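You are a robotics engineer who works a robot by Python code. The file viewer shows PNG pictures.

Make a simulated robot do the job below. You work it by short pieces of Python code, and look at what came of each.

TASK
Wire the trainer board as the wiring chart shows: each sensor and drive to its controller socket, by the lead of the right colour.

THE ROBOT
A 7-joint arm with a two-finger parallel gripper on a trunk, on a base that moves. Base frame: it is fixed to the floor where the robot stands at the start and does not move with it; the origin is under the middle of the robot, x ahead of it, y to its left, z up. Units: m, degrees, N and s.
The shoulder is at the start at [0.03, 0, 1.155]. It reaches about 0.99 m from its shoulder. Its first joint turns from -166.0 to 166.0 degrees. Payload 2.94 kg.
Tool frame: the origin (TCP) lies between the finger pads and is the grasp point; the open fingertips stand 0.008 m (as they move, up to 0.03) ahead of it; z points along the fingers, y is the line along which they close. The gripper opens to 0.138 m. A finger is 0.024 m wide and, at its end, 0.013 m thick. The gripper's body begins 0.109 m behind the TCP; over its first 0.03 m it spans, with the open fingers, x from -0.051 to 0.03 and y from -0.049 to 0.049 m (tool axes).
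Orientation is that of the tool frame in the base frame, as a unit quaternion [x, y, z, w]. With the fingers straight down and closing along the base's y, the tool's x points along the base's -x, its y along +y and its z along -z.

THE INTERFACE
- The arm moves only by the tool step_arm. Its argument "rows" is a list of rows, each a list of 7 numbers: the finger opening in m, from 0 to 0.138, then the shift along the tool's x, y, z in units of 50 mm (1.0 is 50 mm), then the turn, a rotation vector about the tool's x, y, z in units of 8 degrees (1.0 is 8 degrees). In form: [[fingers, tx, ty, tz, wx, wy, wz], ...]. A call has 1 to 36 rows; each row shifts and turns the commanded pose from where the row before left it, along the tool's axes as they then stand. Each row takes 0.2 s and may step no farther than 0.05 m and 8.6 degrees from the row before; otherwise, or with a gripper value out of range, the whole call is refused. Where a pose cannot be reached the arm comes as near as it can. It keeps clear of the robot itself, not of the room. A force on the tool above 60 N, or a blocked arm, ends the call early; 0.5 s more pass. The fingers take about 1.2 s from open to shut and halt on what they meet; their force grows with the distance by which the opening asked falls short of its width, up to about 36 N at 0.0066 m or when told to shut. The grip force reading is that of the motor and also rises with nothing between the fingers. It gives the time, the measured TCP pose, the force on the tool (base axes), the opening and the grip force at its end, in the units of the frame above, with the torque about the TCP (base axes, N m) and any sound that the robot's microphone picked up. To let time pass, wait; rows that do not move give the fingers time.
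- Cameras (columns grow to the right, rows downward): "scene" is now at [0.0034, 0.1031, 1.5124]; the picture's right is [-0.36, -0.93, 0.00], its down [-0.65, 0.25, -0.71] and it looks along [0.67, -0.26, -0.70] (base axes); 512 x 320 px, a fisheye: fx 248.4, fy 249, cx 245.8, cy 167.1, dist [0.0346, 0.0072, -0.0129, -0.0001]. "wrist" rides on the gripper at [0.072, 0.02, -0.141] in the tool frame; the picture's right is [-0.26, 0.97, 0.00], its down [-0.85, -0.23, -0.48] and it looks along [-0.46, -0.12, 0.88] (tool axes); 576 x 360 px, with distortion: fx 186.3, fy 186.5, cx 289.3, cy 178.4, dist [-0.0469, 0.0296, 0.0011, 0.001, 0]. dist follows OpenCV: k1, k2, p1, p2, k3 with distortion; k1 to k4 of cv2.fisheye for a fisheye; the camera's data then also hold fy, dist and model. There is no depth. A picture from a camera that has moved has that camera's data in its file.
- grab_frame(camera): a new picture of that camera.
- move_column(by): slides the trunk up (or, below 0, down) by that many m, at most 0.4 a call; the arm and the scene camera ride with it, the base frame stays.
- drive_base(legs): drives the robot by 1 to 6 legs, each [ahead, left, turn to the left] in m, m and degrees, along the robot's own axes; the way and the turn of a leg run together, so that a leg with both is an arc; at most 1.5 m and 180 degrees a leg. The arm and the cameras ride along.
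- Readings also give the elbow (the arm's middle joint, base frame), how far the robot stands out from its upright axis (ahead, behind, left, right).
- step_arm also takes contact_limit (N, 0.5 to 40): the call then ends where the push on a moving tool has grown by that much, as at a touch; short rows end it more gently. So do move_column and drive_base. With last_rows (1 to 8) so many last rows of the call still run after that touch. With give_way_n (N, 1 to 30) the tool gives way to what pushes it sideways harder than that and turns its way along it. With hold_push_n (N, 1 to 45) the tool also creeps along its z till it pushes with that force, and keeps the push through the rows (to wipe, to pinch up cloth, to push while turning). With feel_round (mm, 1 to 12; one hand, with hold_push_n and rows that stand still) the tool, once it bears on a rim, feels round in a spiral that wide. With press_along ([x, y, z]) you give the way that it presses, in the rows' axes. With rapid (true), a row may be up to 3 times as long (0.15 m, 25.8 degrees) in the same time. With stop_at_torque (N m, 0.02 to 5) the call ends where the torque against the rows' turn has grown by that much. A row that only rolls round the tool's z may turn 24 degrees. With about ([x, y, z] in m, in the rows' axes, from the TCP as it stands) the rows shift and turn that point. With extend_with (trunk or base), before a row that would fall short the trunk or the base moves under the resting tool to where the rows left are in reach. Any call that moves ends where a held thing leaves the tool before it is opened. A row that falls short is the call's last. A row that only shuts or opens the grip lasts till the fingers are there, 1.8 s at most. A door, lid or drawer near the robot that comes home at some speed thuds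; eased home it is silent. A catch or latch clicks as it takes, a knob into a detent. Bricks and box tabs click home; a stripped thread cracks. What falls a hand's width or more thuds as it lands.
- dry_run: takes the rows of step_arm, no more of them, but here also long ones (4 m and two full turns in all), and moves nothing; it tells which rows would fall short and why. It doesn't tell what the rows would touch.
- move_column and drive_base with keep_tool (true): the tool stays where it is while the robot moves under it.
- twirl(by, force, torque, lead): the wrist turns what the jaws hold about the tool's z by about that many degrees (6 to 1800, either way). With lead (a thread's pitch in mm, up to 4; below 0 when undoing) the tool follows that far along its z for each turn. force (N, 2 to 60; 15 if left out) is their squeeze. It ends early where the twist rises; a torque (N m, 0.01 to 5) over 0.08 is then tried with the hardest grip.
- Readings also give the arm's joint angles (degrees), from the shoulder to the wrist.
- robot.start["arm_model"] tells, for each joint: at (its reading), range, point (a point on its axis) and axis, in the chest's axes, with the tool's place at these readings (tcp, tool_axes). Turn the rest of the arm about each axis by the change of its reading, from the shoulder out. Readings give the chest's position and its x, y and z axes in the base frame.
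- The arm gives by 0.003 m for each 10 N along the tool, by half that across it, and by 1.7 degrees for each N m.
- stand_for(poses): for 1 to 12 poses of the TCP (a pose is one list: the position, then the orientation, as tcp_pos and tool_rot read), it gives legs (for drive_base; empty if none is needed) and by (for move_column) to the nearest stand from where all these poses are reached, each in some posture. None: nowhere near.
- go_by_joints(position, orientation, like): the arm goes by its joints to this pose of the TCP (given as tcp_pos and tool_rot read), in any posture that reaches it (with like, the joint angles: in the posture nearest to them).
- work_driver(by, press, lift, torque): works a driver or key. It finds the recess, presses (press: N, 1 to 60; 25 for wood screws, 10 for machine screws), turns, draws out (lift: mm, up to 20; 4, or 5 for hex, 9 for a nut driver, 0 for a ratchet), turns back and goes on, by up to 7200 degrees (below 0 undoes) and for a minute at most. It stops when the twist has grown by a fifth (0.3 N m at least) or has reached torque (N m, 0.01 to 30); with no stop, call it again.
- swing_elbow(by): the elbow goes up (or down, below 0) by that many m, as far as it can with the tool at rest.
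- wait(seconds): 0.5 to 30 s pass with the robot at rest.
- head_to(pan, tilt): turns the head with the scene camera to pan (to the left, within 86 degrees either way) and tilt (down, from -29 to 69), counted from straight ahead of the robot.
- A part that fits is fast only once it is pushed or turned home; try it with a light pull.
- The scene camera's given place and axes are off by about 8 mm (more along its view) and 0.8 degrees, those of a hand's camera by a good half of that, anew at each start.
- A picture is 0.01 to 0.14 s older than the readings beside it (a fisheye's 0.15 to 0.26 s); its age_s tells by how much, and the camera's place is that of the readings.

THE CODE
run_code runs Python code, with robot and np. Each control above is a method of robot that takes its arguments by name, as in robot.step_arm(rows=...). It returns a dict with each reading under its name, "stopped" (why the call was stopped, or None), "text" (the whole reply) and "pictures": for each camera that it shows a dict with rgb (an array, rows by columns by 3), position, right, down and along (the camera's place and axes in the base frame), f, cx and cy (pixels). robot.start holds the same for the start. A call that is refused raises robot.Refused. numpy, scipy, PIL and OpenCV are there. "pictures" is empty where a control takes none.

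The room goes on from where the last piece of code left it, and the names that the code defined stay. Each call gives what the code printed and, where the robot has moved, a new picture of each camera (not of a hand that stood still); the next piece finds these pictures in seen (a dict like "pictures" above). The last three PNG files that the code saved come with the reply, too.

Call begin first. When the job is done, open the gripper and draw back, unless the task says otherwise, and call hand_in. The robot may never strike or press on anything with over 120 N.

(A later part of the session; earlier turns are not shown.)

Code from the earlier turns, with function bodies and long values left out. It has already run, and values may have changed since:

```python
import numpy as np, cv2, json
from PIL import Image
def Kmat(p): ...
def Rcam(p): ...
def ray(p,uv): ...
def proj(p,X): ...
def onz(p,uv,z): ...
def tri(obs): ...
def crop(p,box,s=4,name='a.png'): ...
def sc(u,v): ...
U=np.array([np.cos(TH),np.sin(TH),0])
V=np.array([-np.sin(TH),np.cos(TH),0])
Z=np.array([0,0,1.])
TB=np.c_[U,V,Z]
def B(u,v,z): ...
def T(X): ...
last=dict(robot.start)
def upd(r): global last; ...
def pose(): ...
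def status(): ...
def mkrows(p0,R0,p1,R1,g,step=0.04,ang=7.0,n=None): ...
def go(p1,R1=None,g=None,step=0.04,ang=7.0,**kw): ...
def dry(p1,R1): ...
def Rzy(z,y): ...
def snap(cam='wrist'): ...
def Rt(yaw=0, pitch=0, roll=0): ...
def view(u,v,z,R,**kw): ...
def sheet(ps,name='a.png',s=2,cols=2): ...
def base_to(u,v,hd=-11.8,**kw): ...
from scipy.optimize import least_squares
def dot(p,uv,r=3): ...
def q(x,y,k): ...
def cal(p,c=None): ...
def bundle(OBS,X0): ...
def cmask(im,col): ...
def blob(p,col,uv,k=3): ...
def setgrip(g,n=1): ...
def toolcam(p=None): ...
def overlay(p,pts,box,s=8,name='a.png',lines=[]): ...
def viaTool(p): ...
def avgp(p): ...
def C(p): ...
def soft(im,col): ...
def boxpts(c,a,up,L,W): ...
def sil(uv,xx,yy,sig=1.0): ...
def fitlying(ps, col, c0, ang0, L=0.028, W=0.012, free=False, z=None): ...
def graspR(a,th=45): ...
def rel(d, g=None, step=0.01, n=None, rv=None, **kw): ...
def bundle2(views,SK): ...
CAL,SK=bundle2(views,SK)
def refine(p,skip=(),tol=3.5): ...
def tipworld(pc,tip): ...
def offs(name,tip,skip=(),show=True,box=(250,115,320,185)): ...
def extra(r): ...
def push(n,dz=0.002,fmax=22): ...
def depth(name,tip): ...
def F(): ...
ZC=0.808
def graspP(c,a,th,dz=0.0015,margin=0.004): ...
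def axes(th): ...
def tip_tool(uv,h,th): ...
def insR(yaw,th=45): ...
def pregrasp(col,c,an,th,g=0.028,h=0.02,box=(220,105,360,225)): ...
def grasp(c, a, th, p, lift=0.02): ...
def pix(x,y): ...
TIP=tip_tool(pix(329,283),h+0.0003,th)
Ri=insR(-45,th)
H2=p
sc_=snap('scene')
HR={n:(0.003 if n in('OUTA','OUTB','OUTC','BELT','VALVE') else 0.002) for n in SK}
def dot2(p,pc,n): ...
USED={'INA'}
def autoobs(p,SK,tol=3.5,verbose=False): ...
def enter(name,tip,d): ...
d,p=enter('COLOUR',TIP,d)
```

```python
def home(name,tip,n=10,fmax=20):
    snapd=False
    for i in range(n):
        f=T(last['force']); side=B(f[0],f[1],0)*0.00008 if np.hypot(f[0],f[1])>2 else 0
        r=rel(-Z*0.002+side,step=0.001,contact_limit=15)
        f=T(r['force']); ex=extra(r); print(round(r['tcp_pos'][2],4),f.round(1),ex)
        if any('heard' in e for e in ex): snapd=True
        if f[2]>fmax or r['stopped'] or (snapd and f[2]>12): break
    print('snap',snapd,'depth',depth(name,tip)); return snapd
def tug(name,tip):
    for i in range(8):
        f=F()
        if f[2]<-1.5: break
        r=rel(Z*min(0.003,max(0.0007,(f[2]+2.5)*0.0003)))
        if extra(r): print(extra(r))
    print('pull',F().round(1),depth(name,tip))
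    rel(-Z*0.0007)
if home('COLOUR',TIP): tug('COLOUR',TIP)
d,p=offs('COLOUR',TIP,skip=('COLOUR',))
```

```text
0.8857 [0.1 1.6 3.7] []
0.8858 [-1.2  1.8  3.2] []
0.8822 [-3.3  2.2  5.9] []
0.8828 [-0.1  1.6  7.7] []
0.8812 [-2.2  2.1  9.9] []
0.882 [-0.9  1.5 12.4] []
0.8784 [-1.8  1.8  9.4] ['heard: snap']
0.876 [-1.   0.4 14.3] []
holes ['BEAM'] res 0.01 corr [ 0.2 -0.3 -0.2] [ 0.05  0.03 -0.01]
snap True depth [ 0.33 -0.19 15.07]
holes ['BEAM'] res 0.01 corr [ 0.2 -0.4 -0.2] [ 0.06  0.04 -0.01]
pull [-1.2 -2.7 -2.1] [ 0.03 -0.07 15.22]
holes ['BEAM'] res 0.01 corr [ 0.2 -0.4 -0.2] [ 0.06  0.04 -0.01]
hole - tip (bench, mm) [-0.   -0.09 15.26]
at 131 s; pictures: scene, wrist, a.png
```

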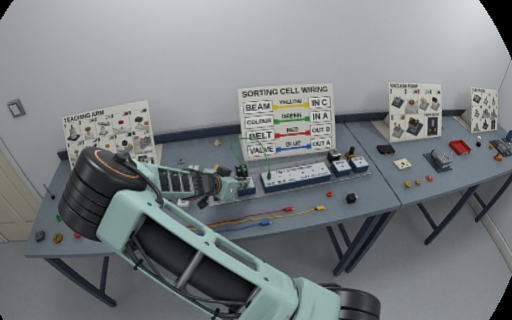

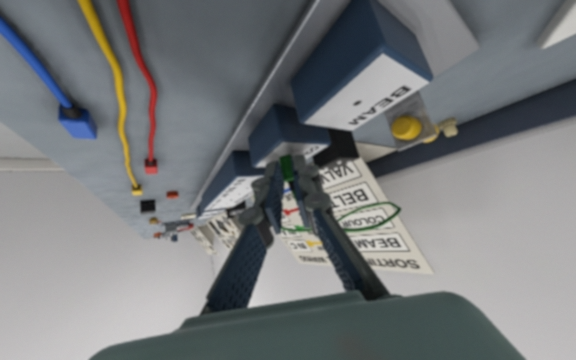

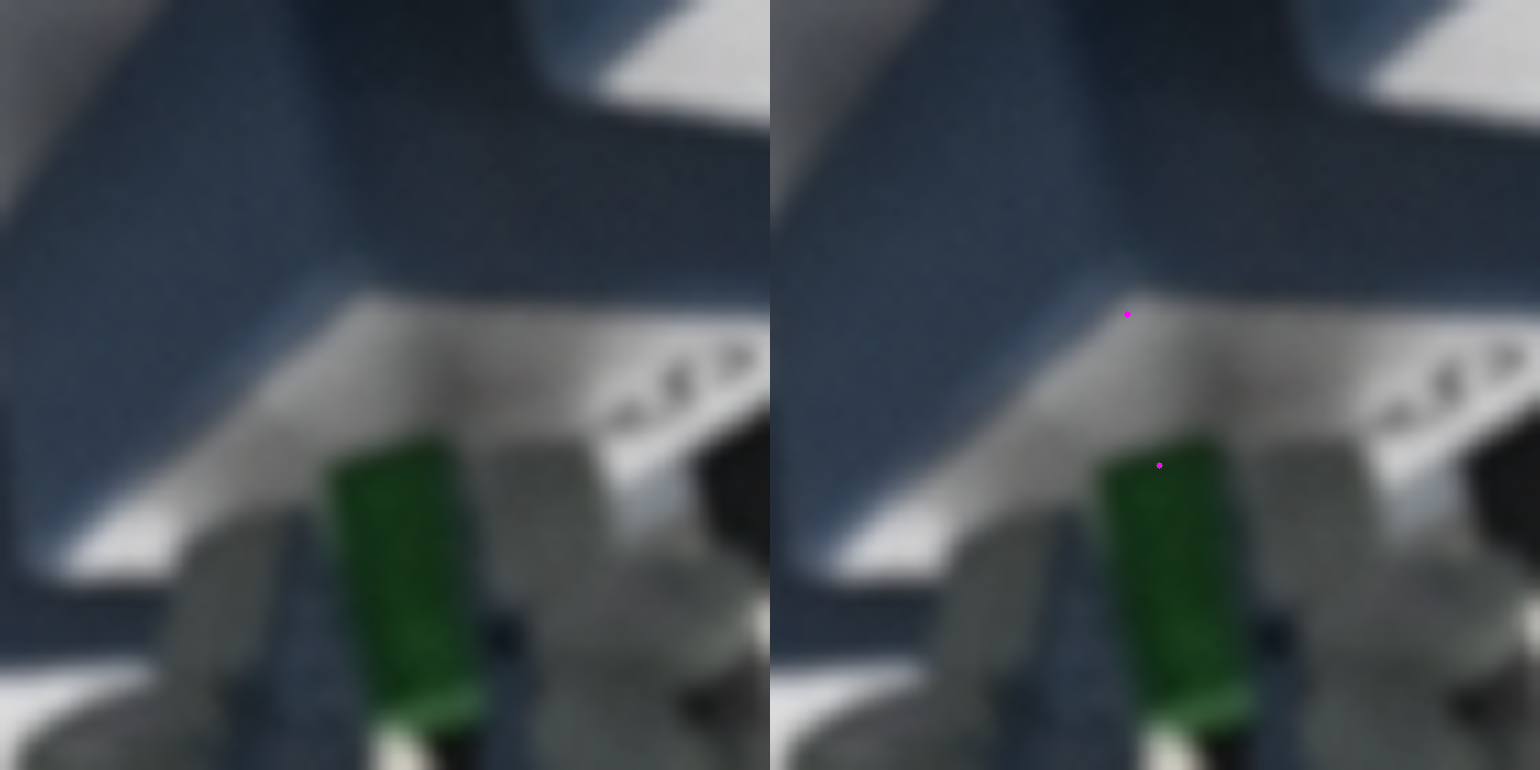

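```python
def release(up=0.07,back=0.06):
    setgrip(0.028,2)
    p,R=pose()
    rel(-R[:,2]*back,step=0.015)
    rel(Z*up,step=0.03);upd(robot.wait(seconds=0.5));status()
    k=snap();s=snap('scene');crop(s,(120,110,380,250),5,'b.png');return k
K2=release();USED.add('COLOUR')
crop(K2,(150,40,430,260),4,'a.png')
```

```text
tcp(T) [ 0.7161 -0.0346  0.985 ] z [ 0.539 -0.545 -0.643] y [ 0.711  0.703 -0.   ] F(T) [0.9 0.5 0.2] gap 0.0281 gf 0.1 q [-66.4, 42.1, -43.3, 114.0, -47.0, 30.1, 120.0] t 134.5
at 134 s; pictures: scene, wrist, b.png, a.png
```

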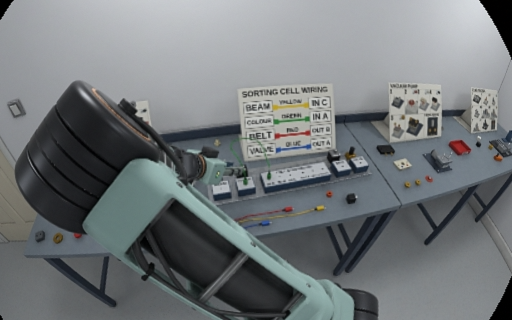

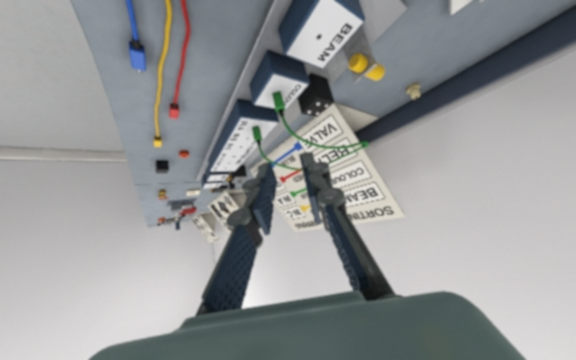

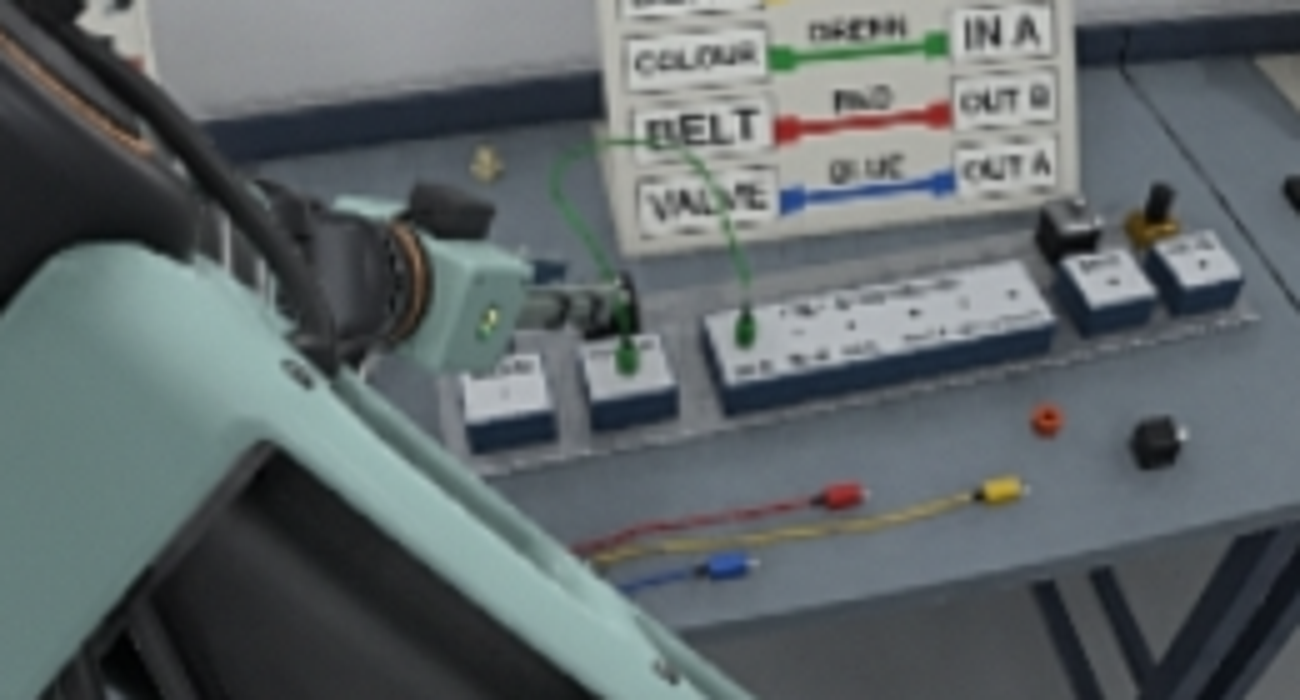

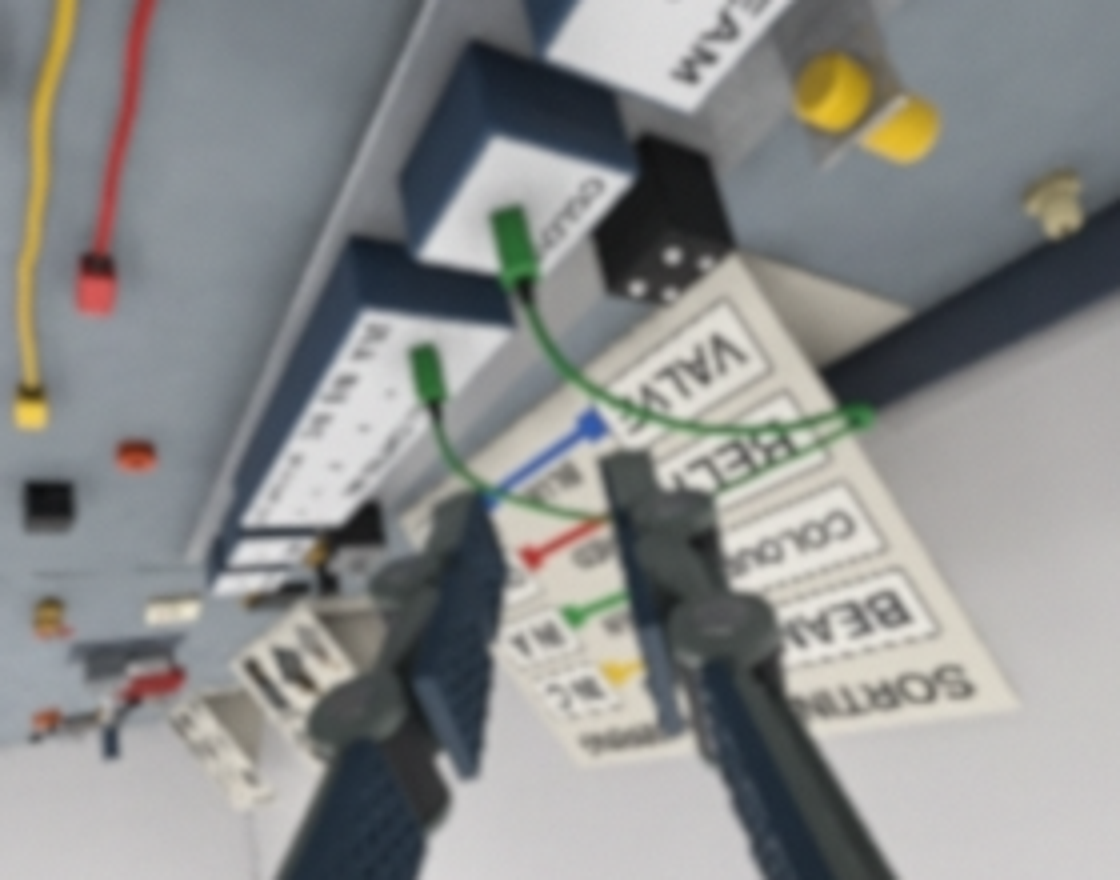

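```python
def ortho(p,u0,u1,v0,v1,z=0.805,res=0.0005,name='a.png',grid=0.02):
    pc=C(p) if p['model']!='fisheye' else p
    us=np.arange(u1,u0,-res);vs=np.arange(v1,v0,-res)
    vv,uu=np.meshgrid(vs,us); X=np.stack([uu,vv,np.full_like(uu,z)],-1).reshape(-1,3)@TB.T
    uv=proj(pc,X).reshape(*uu.shape,2).astype(np.float32)
    im=cv2.remap(p['rgb'],uv[...,0],uv[...,1],cv2.INTER_CUBIC)
    for u in np.arange(np.ceil(u0/grid)*grid,u1,grid):
        y=int(round((u1-u)/res)); cv2.putText(im,'%.2f'%u,(0,y+4),0,0.4,(255,255,255),1)
        for v in np.arange(np.ceil(v0/grid)*grid,v1,grid):
            x=int(round((v1-v)/res)); cv2.circle(im,(x,y),1,(255,255,255),-1)
    for v in np.arange(np.ceil(v0/grid)*grid,v1,grid):
        cv2.putText(im,'%.2f'%v,(int((v1-v)/res)-16,12),0,0.35,(255,255,255),1)
    if name: Image.fromarray(im).save(name)
    return im
go(B(0.63,-0.06,1.02),Rt(0,10));status()
go(B(0.63,-0.16,1.0),Rt(60,-10));status()
M1=view(0.65,-0.17,0.91,Rt(90,-35))
ortho(M1,0.58,0.76,-0.5,-0.1,res=0.0003)
```

```text
go off by 0.0037 0.5
clock: 136.8
tcp_pos: [0.6042, -0.1865, 1.0235]
tool_rot: [0.101, 0.991, -0.005, 0.087]
force: [-0.5, -0.4, 0.1]
wrist_torque: [0.01, 0.04, 0.02]
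finger_gap: 0.0281
grip_force: 0.1
joint angles: [-10.5, 12.8, -2.2, 119.1, -0.8, 38.1, 8.5]
elbow: [0.2763, -0.1609, 1.4984]
joints allow a turn about the tool's z of: [220.0, -230.0]
trunk travel left (down, up): [-0.376, 0.078]
robot x, y, heading: [0.133, -0.148, -12.0]
stands out: [0.499, 0.283, 0.283, 0.283]
chest position: [0.1333, -0.1483, 1.1564]
chest axes: [[0.9779, -0.2091, 0.0], [0.2091, 0.9779, -0.0001], [0.0, 0.0001, 1.0]]
head pan, tilt: [-10.1, 43.9]
tcp(T) [ 0.6296 -0.059   1.0235] z [ 0.173  0.008 -0.985] y [-0.003  1.     0.008] F(T) [-0.4 -0.5  0.1] gap 0.0281 gf 0.1 q [-10.5, 12.8, -2.2, 119.1, -0.8, 38.1, 8.5] t 136.8
tcp(T) [ 0.6318 -0.1604  0.9997] z [-0.086 -0.156 -0.984] y [-0.866  0.501 -0.003] F(T) [1.  0.2 0.2] gap 0.0281 gf 0.1 q [2.4, 24.0, 3.5, 107.2, -12.8, 54.6, -51.5] t 139.0
tcp(T) [ 0.6491 -0.1696  0.9098] z [ 0.003 -0.577 -0.817] y [-1.    -0.    -0.003] F(T) [-0.3 -0.2  0.4] gap 0.0281 gf 0.1 q [-15.9, 39.8, -3.3, 108.5, -44.0, 49.8, -42.5] t 141.2
at 141 s; pictures: scene, wrist, a.png
```

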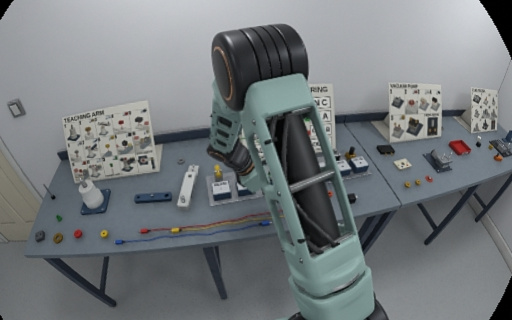

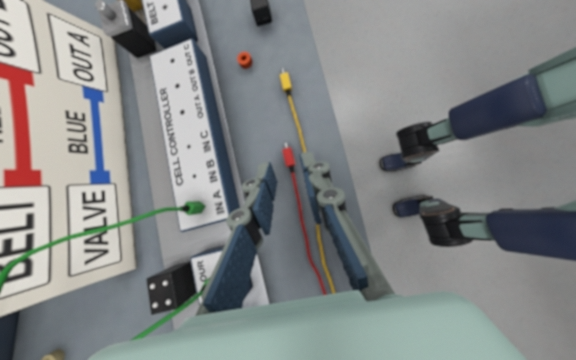

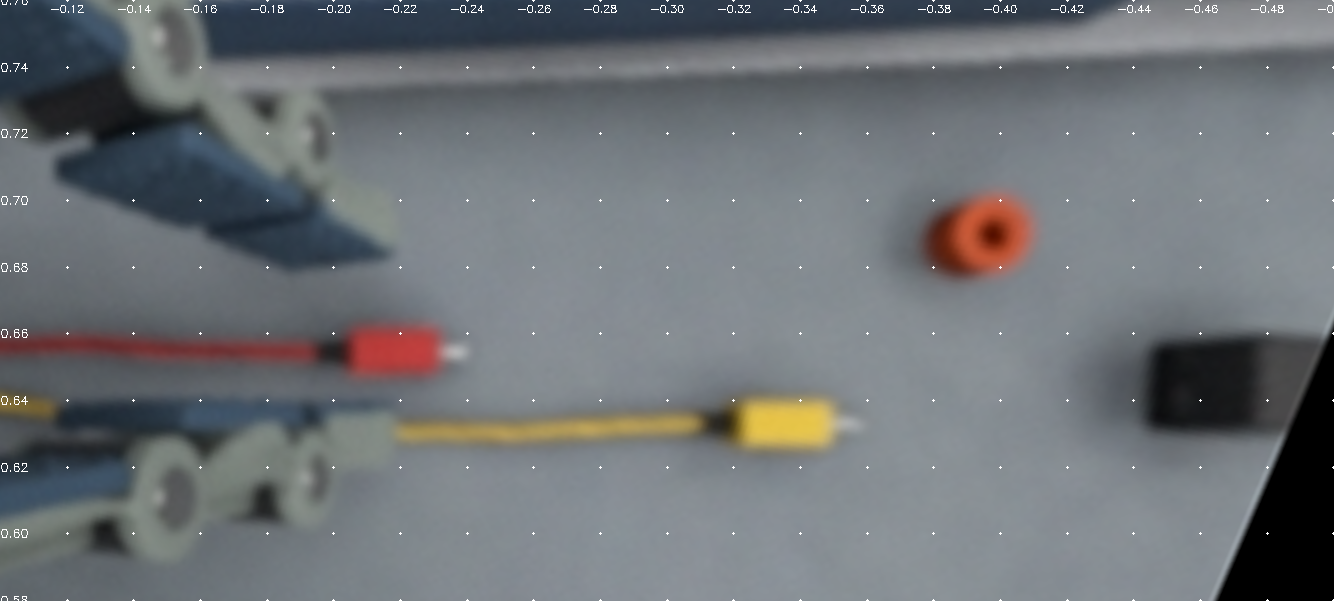

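```python
rc,ra,an=fitlying([M1],'r',B(0.654,-0.2167,0.808),-90,L=0.024,W=0.0125,z=ZC)
base_to(0.15,-0.27,keep_tool=True);status()
th=45
rc,ra,an,p=pregrasp('r',rc,an,th,g=0.020)
```

```text
plug r [ 0.6544 -0.217   0.808 ] ang -89.9 L,W 0.024 0.0125 rms 0.074
base [ 0.152 -0.269  0.   ] -11.9
tcp(T) [ 0.6511 -0.1687  0.9075] z [ 0.005 -0.575 -0.818] y [-1.    -0.005 -0.003] F(T) [ 0.1 -0.8  0.1] gap 0.0281 gf 0.0 q [-26.9, 46.6, 2.9, 93.9, -36.7, 63.8, -37.3] t 144.8
every row is in reach
go off by 0.003 0.3
clock: 147.4
tcp_pos: [0.6012, -0.3263, 0.8479]
tool_rot: [-0.583, 0.716, -0.242, -0.299]
force: [0.1, -0.4, -0.4]
wrist_torque: [0.02, 0.01, 0.01]
finger_gap: 0.02
grip_force: 0.0
joint angles: [-30.5, 58.4, -1.3, 88.9, -41.5, 65.6, -31.8]
elbow: [0.4326, -0.1988, 1.3145]
joints allow a turn about the tool's z of: [270.0, -150.0]
trunk travel left (down, up): [-0.376, 0.077]
robot x, y, heading: [0.094, -0.294, -11.9]
stands out: [0.551, 0.283, 0.326, 0.283]
chest position: [0.0928, -0.2961, 1.1556]
chest axes: [[0.9785, -0.2062, 0.0], [0.2062, 0.9785, 0.0], [0.0, 0.0, 1.0]]
head pan, tilt: [-10.1, 43.9]
tcp(T) [ 0.6552 -0.1965  0.848 ] z [ 0.    -0.709 -0.705] y [-1.    -0.002  0.001] F(T) [ 0.1  0.7 -0.6] gap 0.02 gf 0.2 q [-30.4, 58.3, -1.3, 88.9, -41.5, 65.5, -31.8] t 147.9
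plug r [ 0.6545 -0.2173  0.808 ] ang -91.0 L,W 0.024 0.0125 rms 0.056
at 148 s; pictures: scene, wrist, a.png
```

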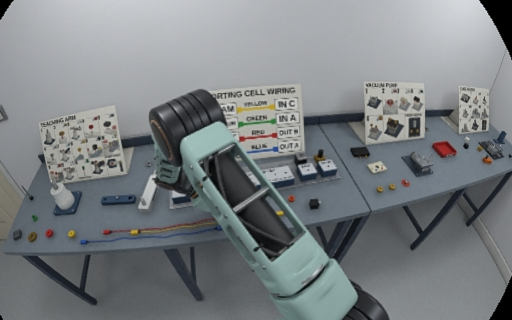

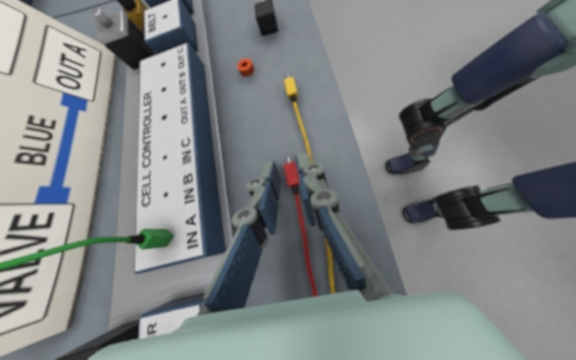

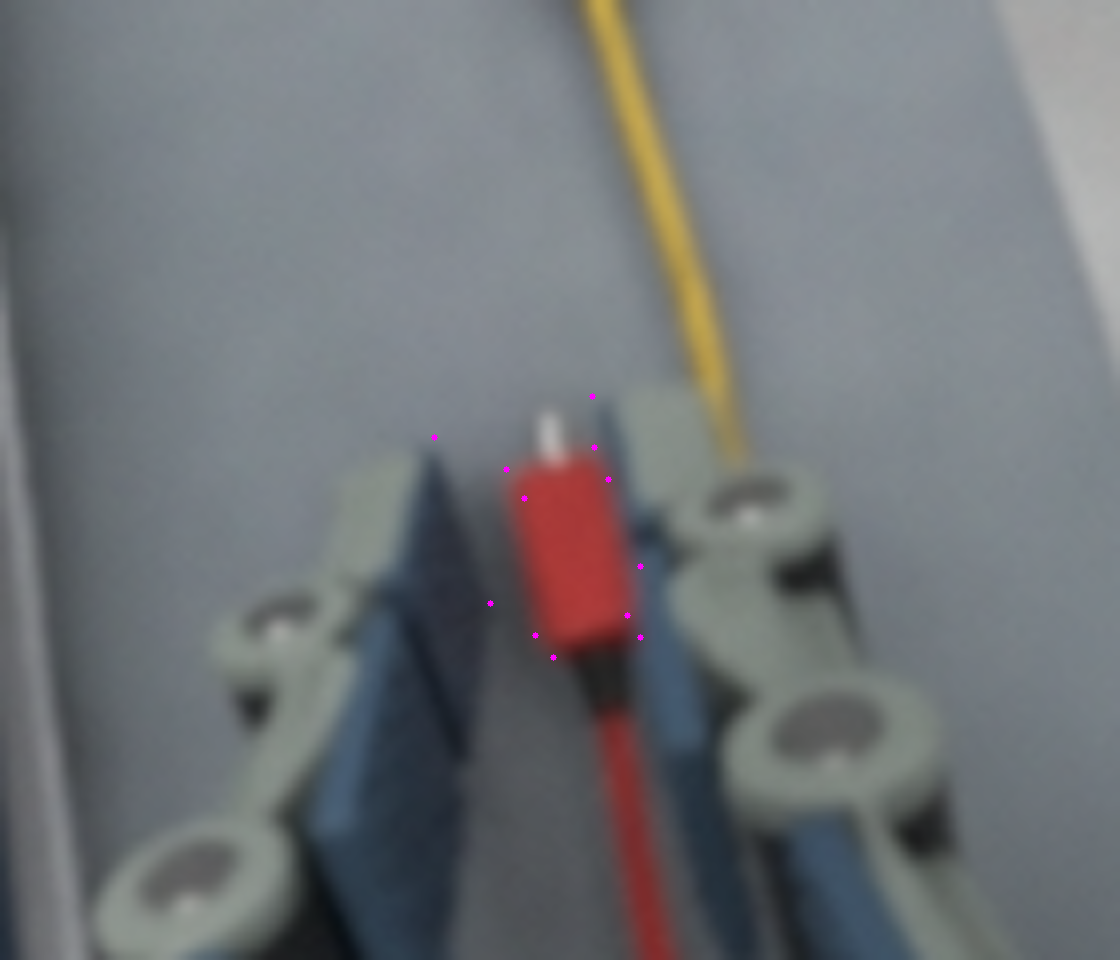

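```python
ra=-V
h,p1,p2=grasp(rc+U*0.001,ra,th,p)
```

```text
tcp(T) [ 0.656  -0.198   0.8307] z [ 0.003 -0.704 -0.71 ] y [-1.    -0.003 -0.001] F(T) [-0.3  0.3 -0.3] gap 0.0134 gf 35.6 q [-30.3, 60.4, -1.5, 88.1, -41.7, 64.1, -31.0] t 152.4
tcp(T) [ 0.6549 -0.1989  0.8506] z [ 0.001 -0.706 -0.709] y [-1.    -0.001 -0.   ] F(T) [ 0.4  0.4 -0.1] gap 0.0134 gf 36.3 q [-30.2, 57.8, -1.4, 89.5, -41.5, 65.1, -31.9] t 153.9
h 0.022739193243870304
at 154 s; pictures: scene, wrist, a.png
```

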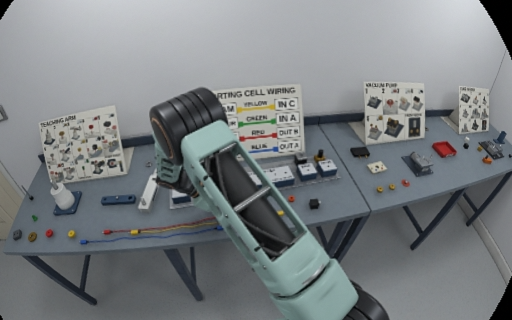

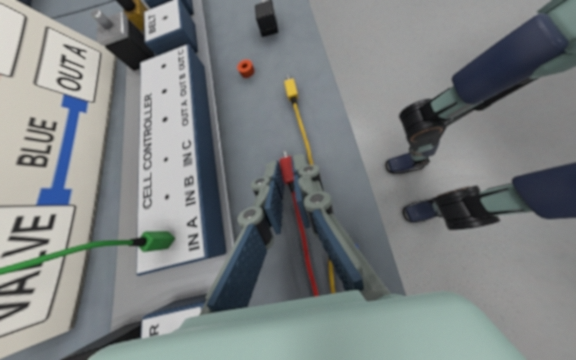

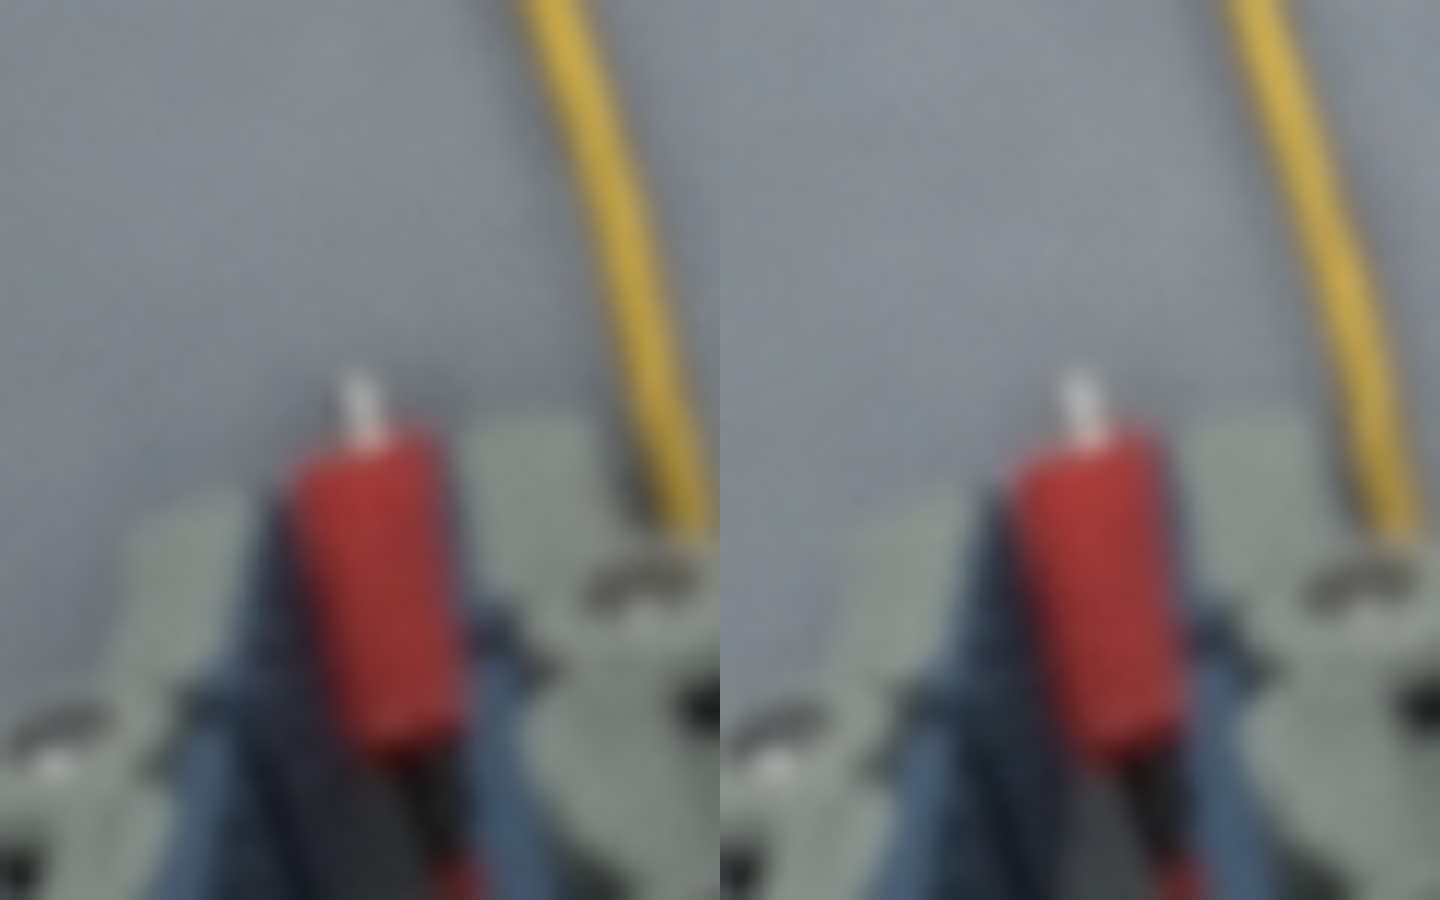

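```python
TIP=tip_tool(pix(357,377),h+0.0003,th);print(TIP,TIP@axes(th)[0])
p,R=pose()
go(B(0.665,-0.25,0.92),R,step=0.015)
go(B(0.68,-0.40,0.93),R,step=0.015);status()
Ri=insR(45,th)
print(dry(B(0.71,-0.48,0.94),Ri))
go(B(0.71,-0.48,0.94),Ri,ang=4);status()
sc_=snap('scene');crop(sc_,(90,110,370,260),5,'b.png')
```

```text
[0.01230644 0.00051767 0.04488878] 0.04044312942943405
tcp(T) [ 0.6818 -0.399   0.9304] z [ 0.004 -0.703 -0.711] y [-1.    -0.005 -0.002] F(T) [-0.8  0.2 -0.4] gap 0.0134 gf 35.9 q [-13.9, 44.5, -8.9, 101.0, -49.9, 53.8, -45.7] t 158.2
every row is in reach
tcp(T) [ 0.7091 -0.4812  0.9409] z [ 0.502  0.491 -0.712] y [-0.703  0.711 -0.006] F(T) [-0.2  0.8 -0.2] gap 0.0134 gf 35.2 q [71.6, 53.9, 42.9, 97.1, 18.8, 37.4, -103.3] t 163.6
at 164 s; pictures: scene, wrist, b.png
```

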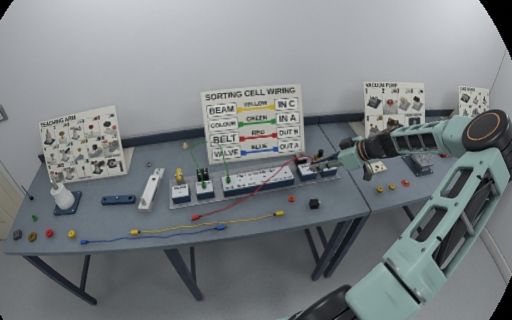

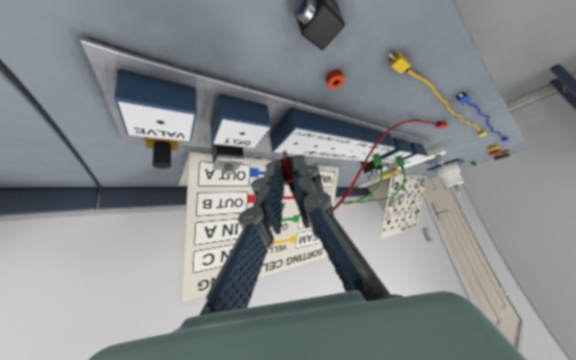

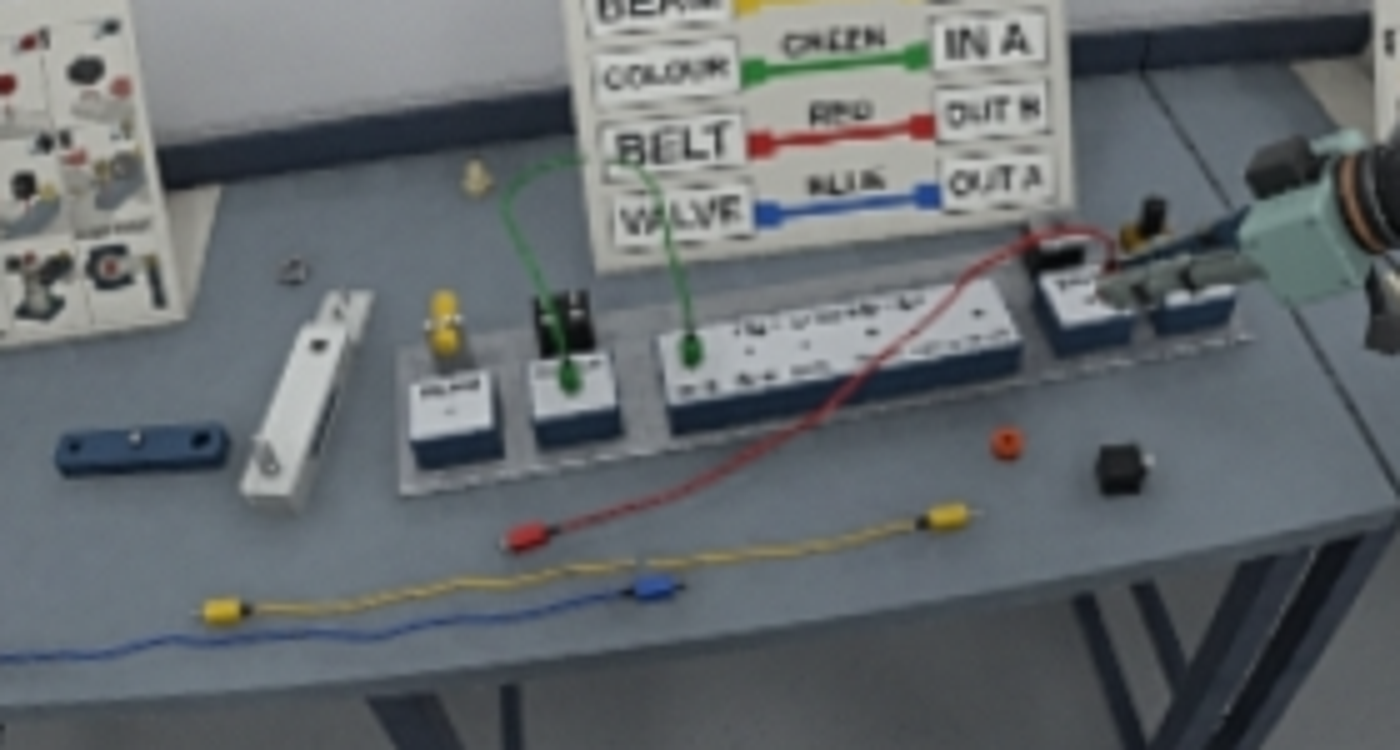

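```python
def approach(name,tip,Ri):
    go(SK[name]+Z*0.04-Ri@tip,Ri,step=0.02)
    go(SK[name]+Z*0.013-Ri@tip,Ri,step=0.01,contact_limit=5);upd(robot.wait(seconds=0.5));status()
    d,p=offs(name,tip,show=False)
    rel(d+Z*0.007,step=0.004,contact_limit=5);upd(robot.wait(seconds=0.5));status()
    return offs(name,tip)
d,p=approach('BELT',TIP,Ri)
```

```text
tcp(T) [ 0.7681 -0.5005  0.9007] z [ 0.496  0.503 -0.708] y [-0.711  0.703  0.002] F(T) [-0.2  0.3 -0.1] gap 0.0134 gf 36.1 q [63.1, 63.9, 39.1, 81.1, 16.0, 41.5, -101.0] t 166.8
holes ['OUTA', 'OUTB', 'OUTC', 'BELT', 'VALVE'] res 0.14 corr [ 0.2 -0.7 -0.6] [0.07 0.04 0.16]
hole - tip (bench, mm) [ -0.08  -0.3  -13.91]
tcp(T) [ 0.7678 -0.5013  0.893 ] z [ 0.497  0.503 -0.707] y [-0.71   0.705  0.002] F(T) [ 0.6 -0.3 -0.6] gap 0.0134 gf 35.7 q [62.9, 64.6, 39.0, 80.8, 15.9, 41.2, -101.3] t 168.1
holes ['OUTA', 'OUTB', 'OUTC', 'BELT', 'VALVE'] res 0.18 corr [0.8 0.3 0.1] [-0.1  -0.08  0.07]
hole - tip (bench, mm) [-0.61 -0.35 -7.45]
at 168 s; pictures: scene, wrist, a.png
```

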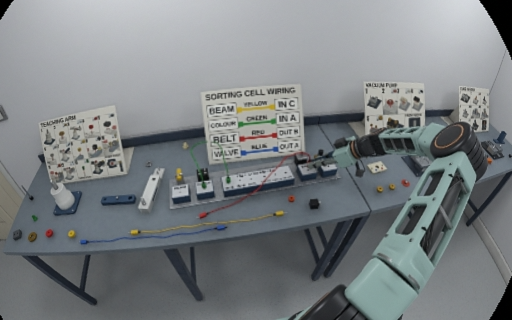

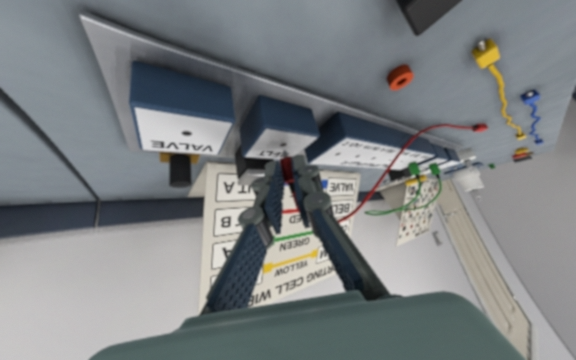

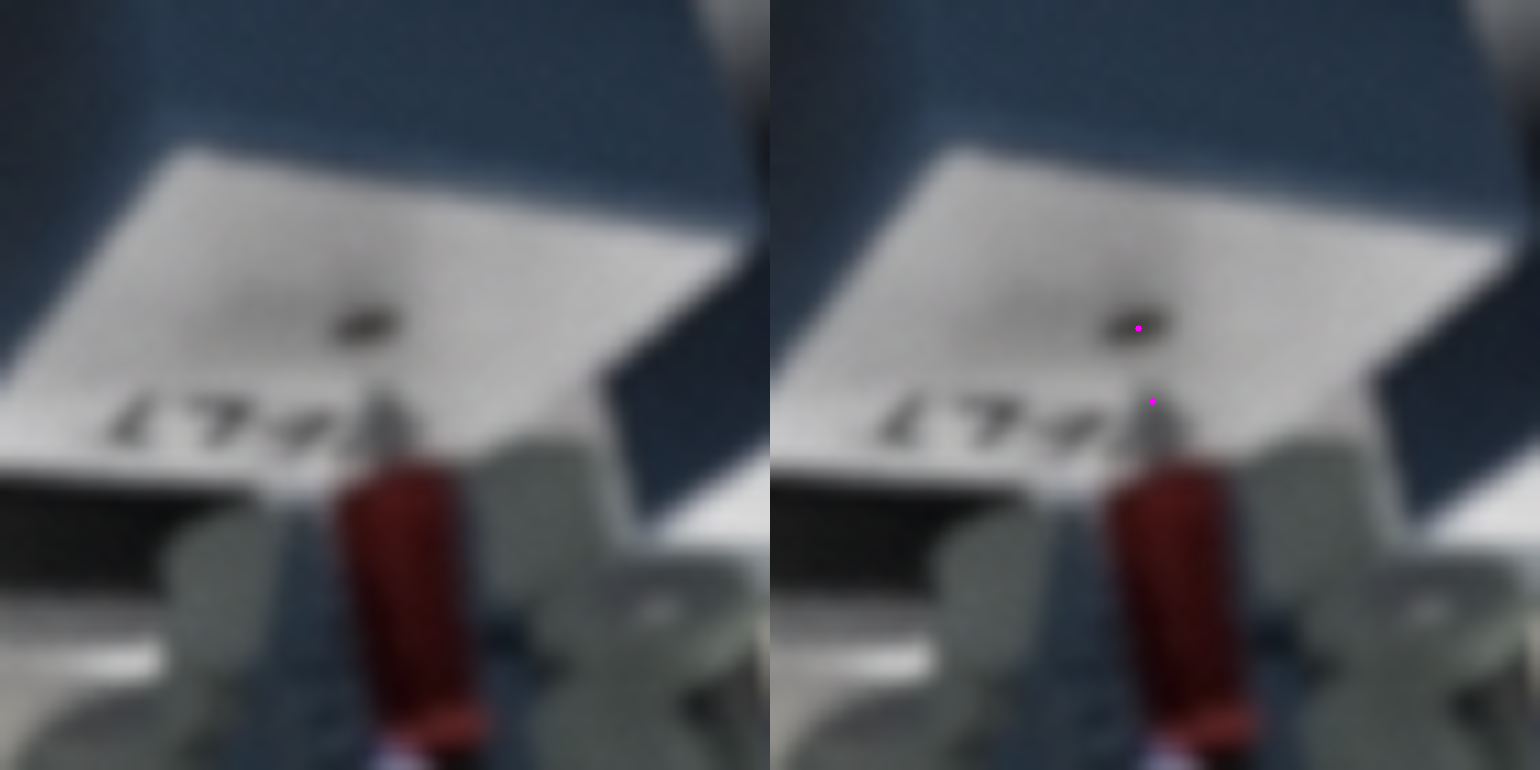

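```python
d,p=enter('BELT',TIP,d)
```

```text
STOPPED: stopped in row 8: the force on the tool changed by as much as was asked; the commanded pose now lies on the row's line, as far along as the tool got
[-2.2 -0.4  1.1] ["stopped in row 8: the force on the tool changed by as much as was asked; the commanded pose now lies on the row's line, as far along as the tool got"]
holes ['OUTA', 'OUTB', 'OUTC', 'VALVE'] res 0.17 corr [-0.4 -0.2 -0.5] [ 0.02 -0.05  0.02]
hole - tip (bench, mm) [1.12 0.55 1.55]
at 171 s; pictures: scene, wrist, a.png
```

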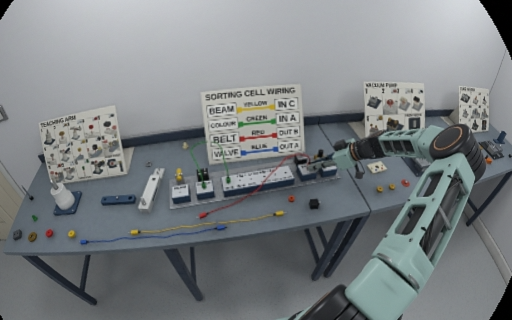

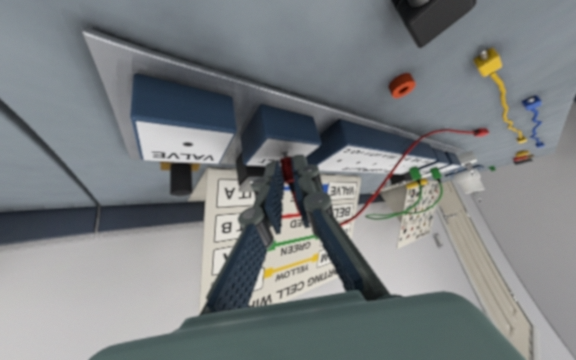

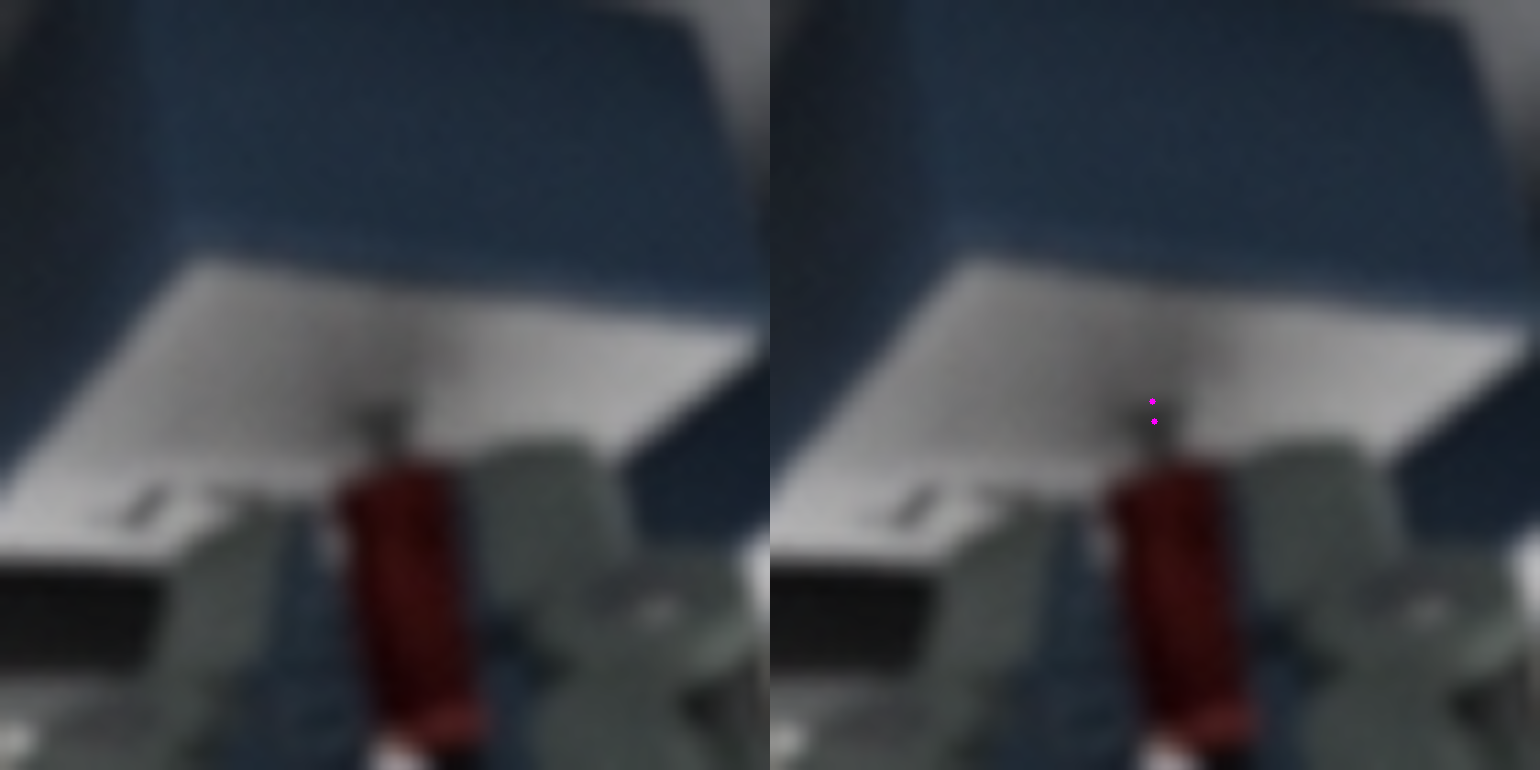

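```python
rel(-U*0.0004)
if home('BELT',TIP): tug('BELT',TIP)
d,p=offs('BELT',TIP,skip=('BELT',))
```

```text
0.8851 [-2.1 -0.2  4. ] []
0.8835 [-0.8  0.1  5. ] []
0.8827 [-2.   0.1  8. ] []
0.8815 [-1.4 -0.7  9.9] []
0.8796 [-0.7 -2.   8.1] []
0.8781 [-4.2 -0.2 10.9] ['heard: snap']
0.878 [-2.1  0.1 12.5] []
holes ['OUTA', 'OUTB', 'OUTC', 'VALVE'] res 0.18 corr [-0.3  0.  -0.7] [-0.02 -0.04  0.05]
snap True depth [1.24 0.66 8.44]
holes ['OUTA', 'OUTB', 'OUTC', 'VALVE'] res 0.13 corr [-0.1  0.1  0.1] [-0.06 -0.01  0.05]
pull [ 2.2 -0.7 -2.7] [0.95 0.66 8.49]
holes ['OUTA', 'OUTB', 'OUTC', 'VALVE'] res 0.11 corr [-0.1  0.1  0. ] [-0.06 -0.    0.05]
hole - tip (bench, mm) [1.   0.63 8.47]
at 183 s; pictures: scene, wrist, a.png
```

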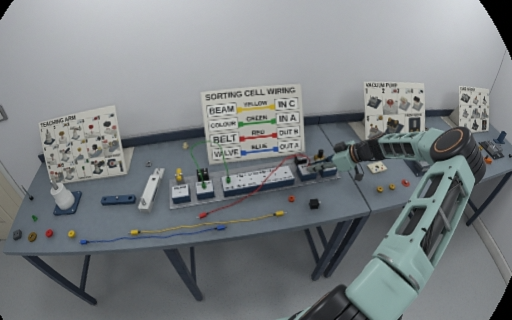

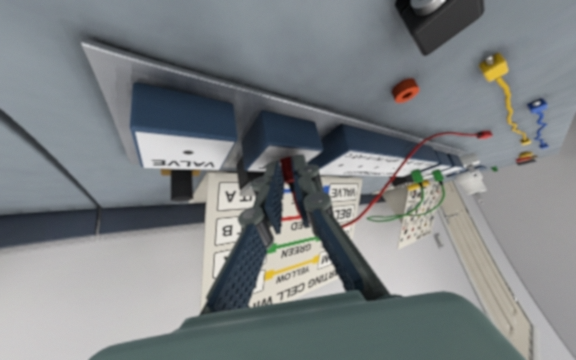

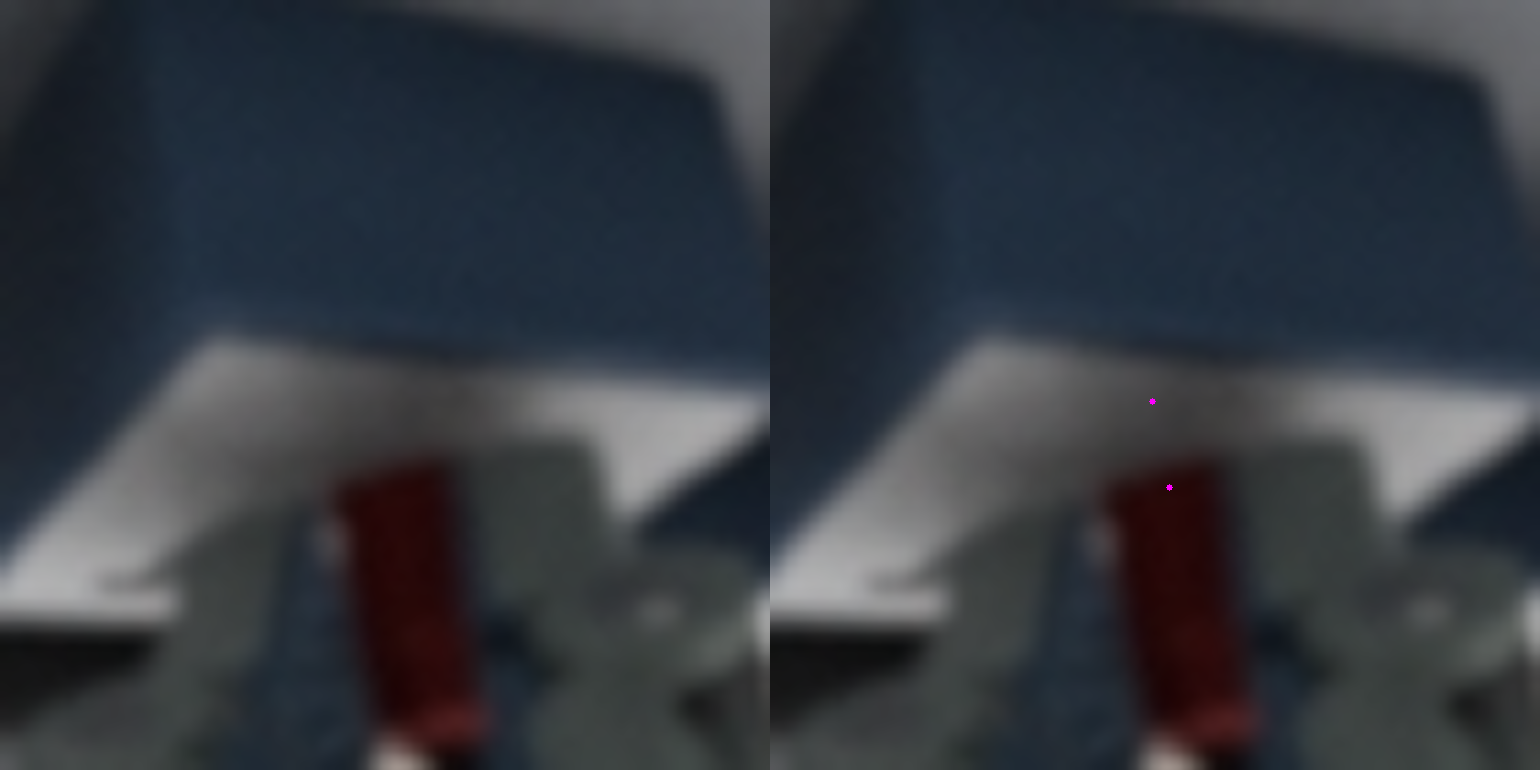

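```python
K3=release();USED.add('BELT')
crop(K3,(150,40,430,260),4,'a.png')
go(B(0.64,-0.45,1.06),Rt(0,10));status()
go(B(0.64,-0.15,1.06),Rt(-60,0));status()
L2=view(0.66,-0.09,0.94,Rt(-90,-20))
ortho(L2,0.58,0.78,-0.25,0.15,res=0.0003,name='c.png')
```

```text
tcp(T) [ 0.7352 -0.5296  0.9904] z [ 0.503  0.501 -0.704] y [-0.707  0.707 -0.002] F(T) [-0.2 -0.5 -0.5] gap 0.0279 gf 0.1 q [69.3, 54.2, 41.5, 83.3, 16.8, 49.6, -98.6] t 186.4
tcp(T) [ 0.6387 -0.4509  1.0599] z [ 0.178 -0.001 -0.984] y [-0.005  1.    -0.002] F(T) [-1.   0.2  0.7] gap 0.0279 gf 0.0 q [36.8, 17.2, 15.4, 106.7, -0.9, 47.3, -22.2] t 188.6
go off by 0.0031 0.3
clock: 190.8
tcp_pos: [0.5972, -0.2788, 1.0625]
tool_rot: [0.588, 0.809, -0.001, -0.002]
force: [1.2, -0.3, 0.1]
wrist_torque: [0.02, -0.03, -0.02]
finger_gap: 0.0279
grip_force: 0.1
joint angles: [-4.6, 20.8, 12.6, 100.1, -5.3, 59.9, 79.3]
elbow: [0.2817, -0.3134, 1.4824]
joints allow a turn about the tool's z of: [100.0, -300.0]
trunk travel left (down, up): [-0.376, 0.077]
robot x, y, heading: [0.094, -0.294, -11.9]
stands out: [0.546, 0.283, 0.283, 0.283]
chest position: [0.093, -0.2946, 1.1561]
chest axes: [[0.9785, -0.2062, 0.0002], [0.2062, 0.9785, 0.0001], [-0.0003, -0.0001, 1.0]]
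head pan, tilt: [-10.1, 43.9]
tcp(T) [ 0.6416 -0.1508  1.0625] z [-0.004 -0.    -1.   ] y [ 0.868  0.497 -0.004] F(T) [ 1.2 -0.   0.1] gap 0.0279 gf 0.1 q [-4.6, 20.8, 12.6, 100.1, -5.3, 59.9, 79.3] t 190.8
tcp(T) [ 0.6602 -0.0903  0.9399] z [-0.001  0.346 -0.938] y [ 1.     0.003 -0.   ] F(T) [ 0.2 -0.2 -0.3] gap 0.0279 gf 0.0 q [2.9, 35.2, 17.0, 104.7, 16.4, 38.6, 87.9] t 192.9
at 193 s; pictures: scene, wrist, b.png, a.png, c.png
```

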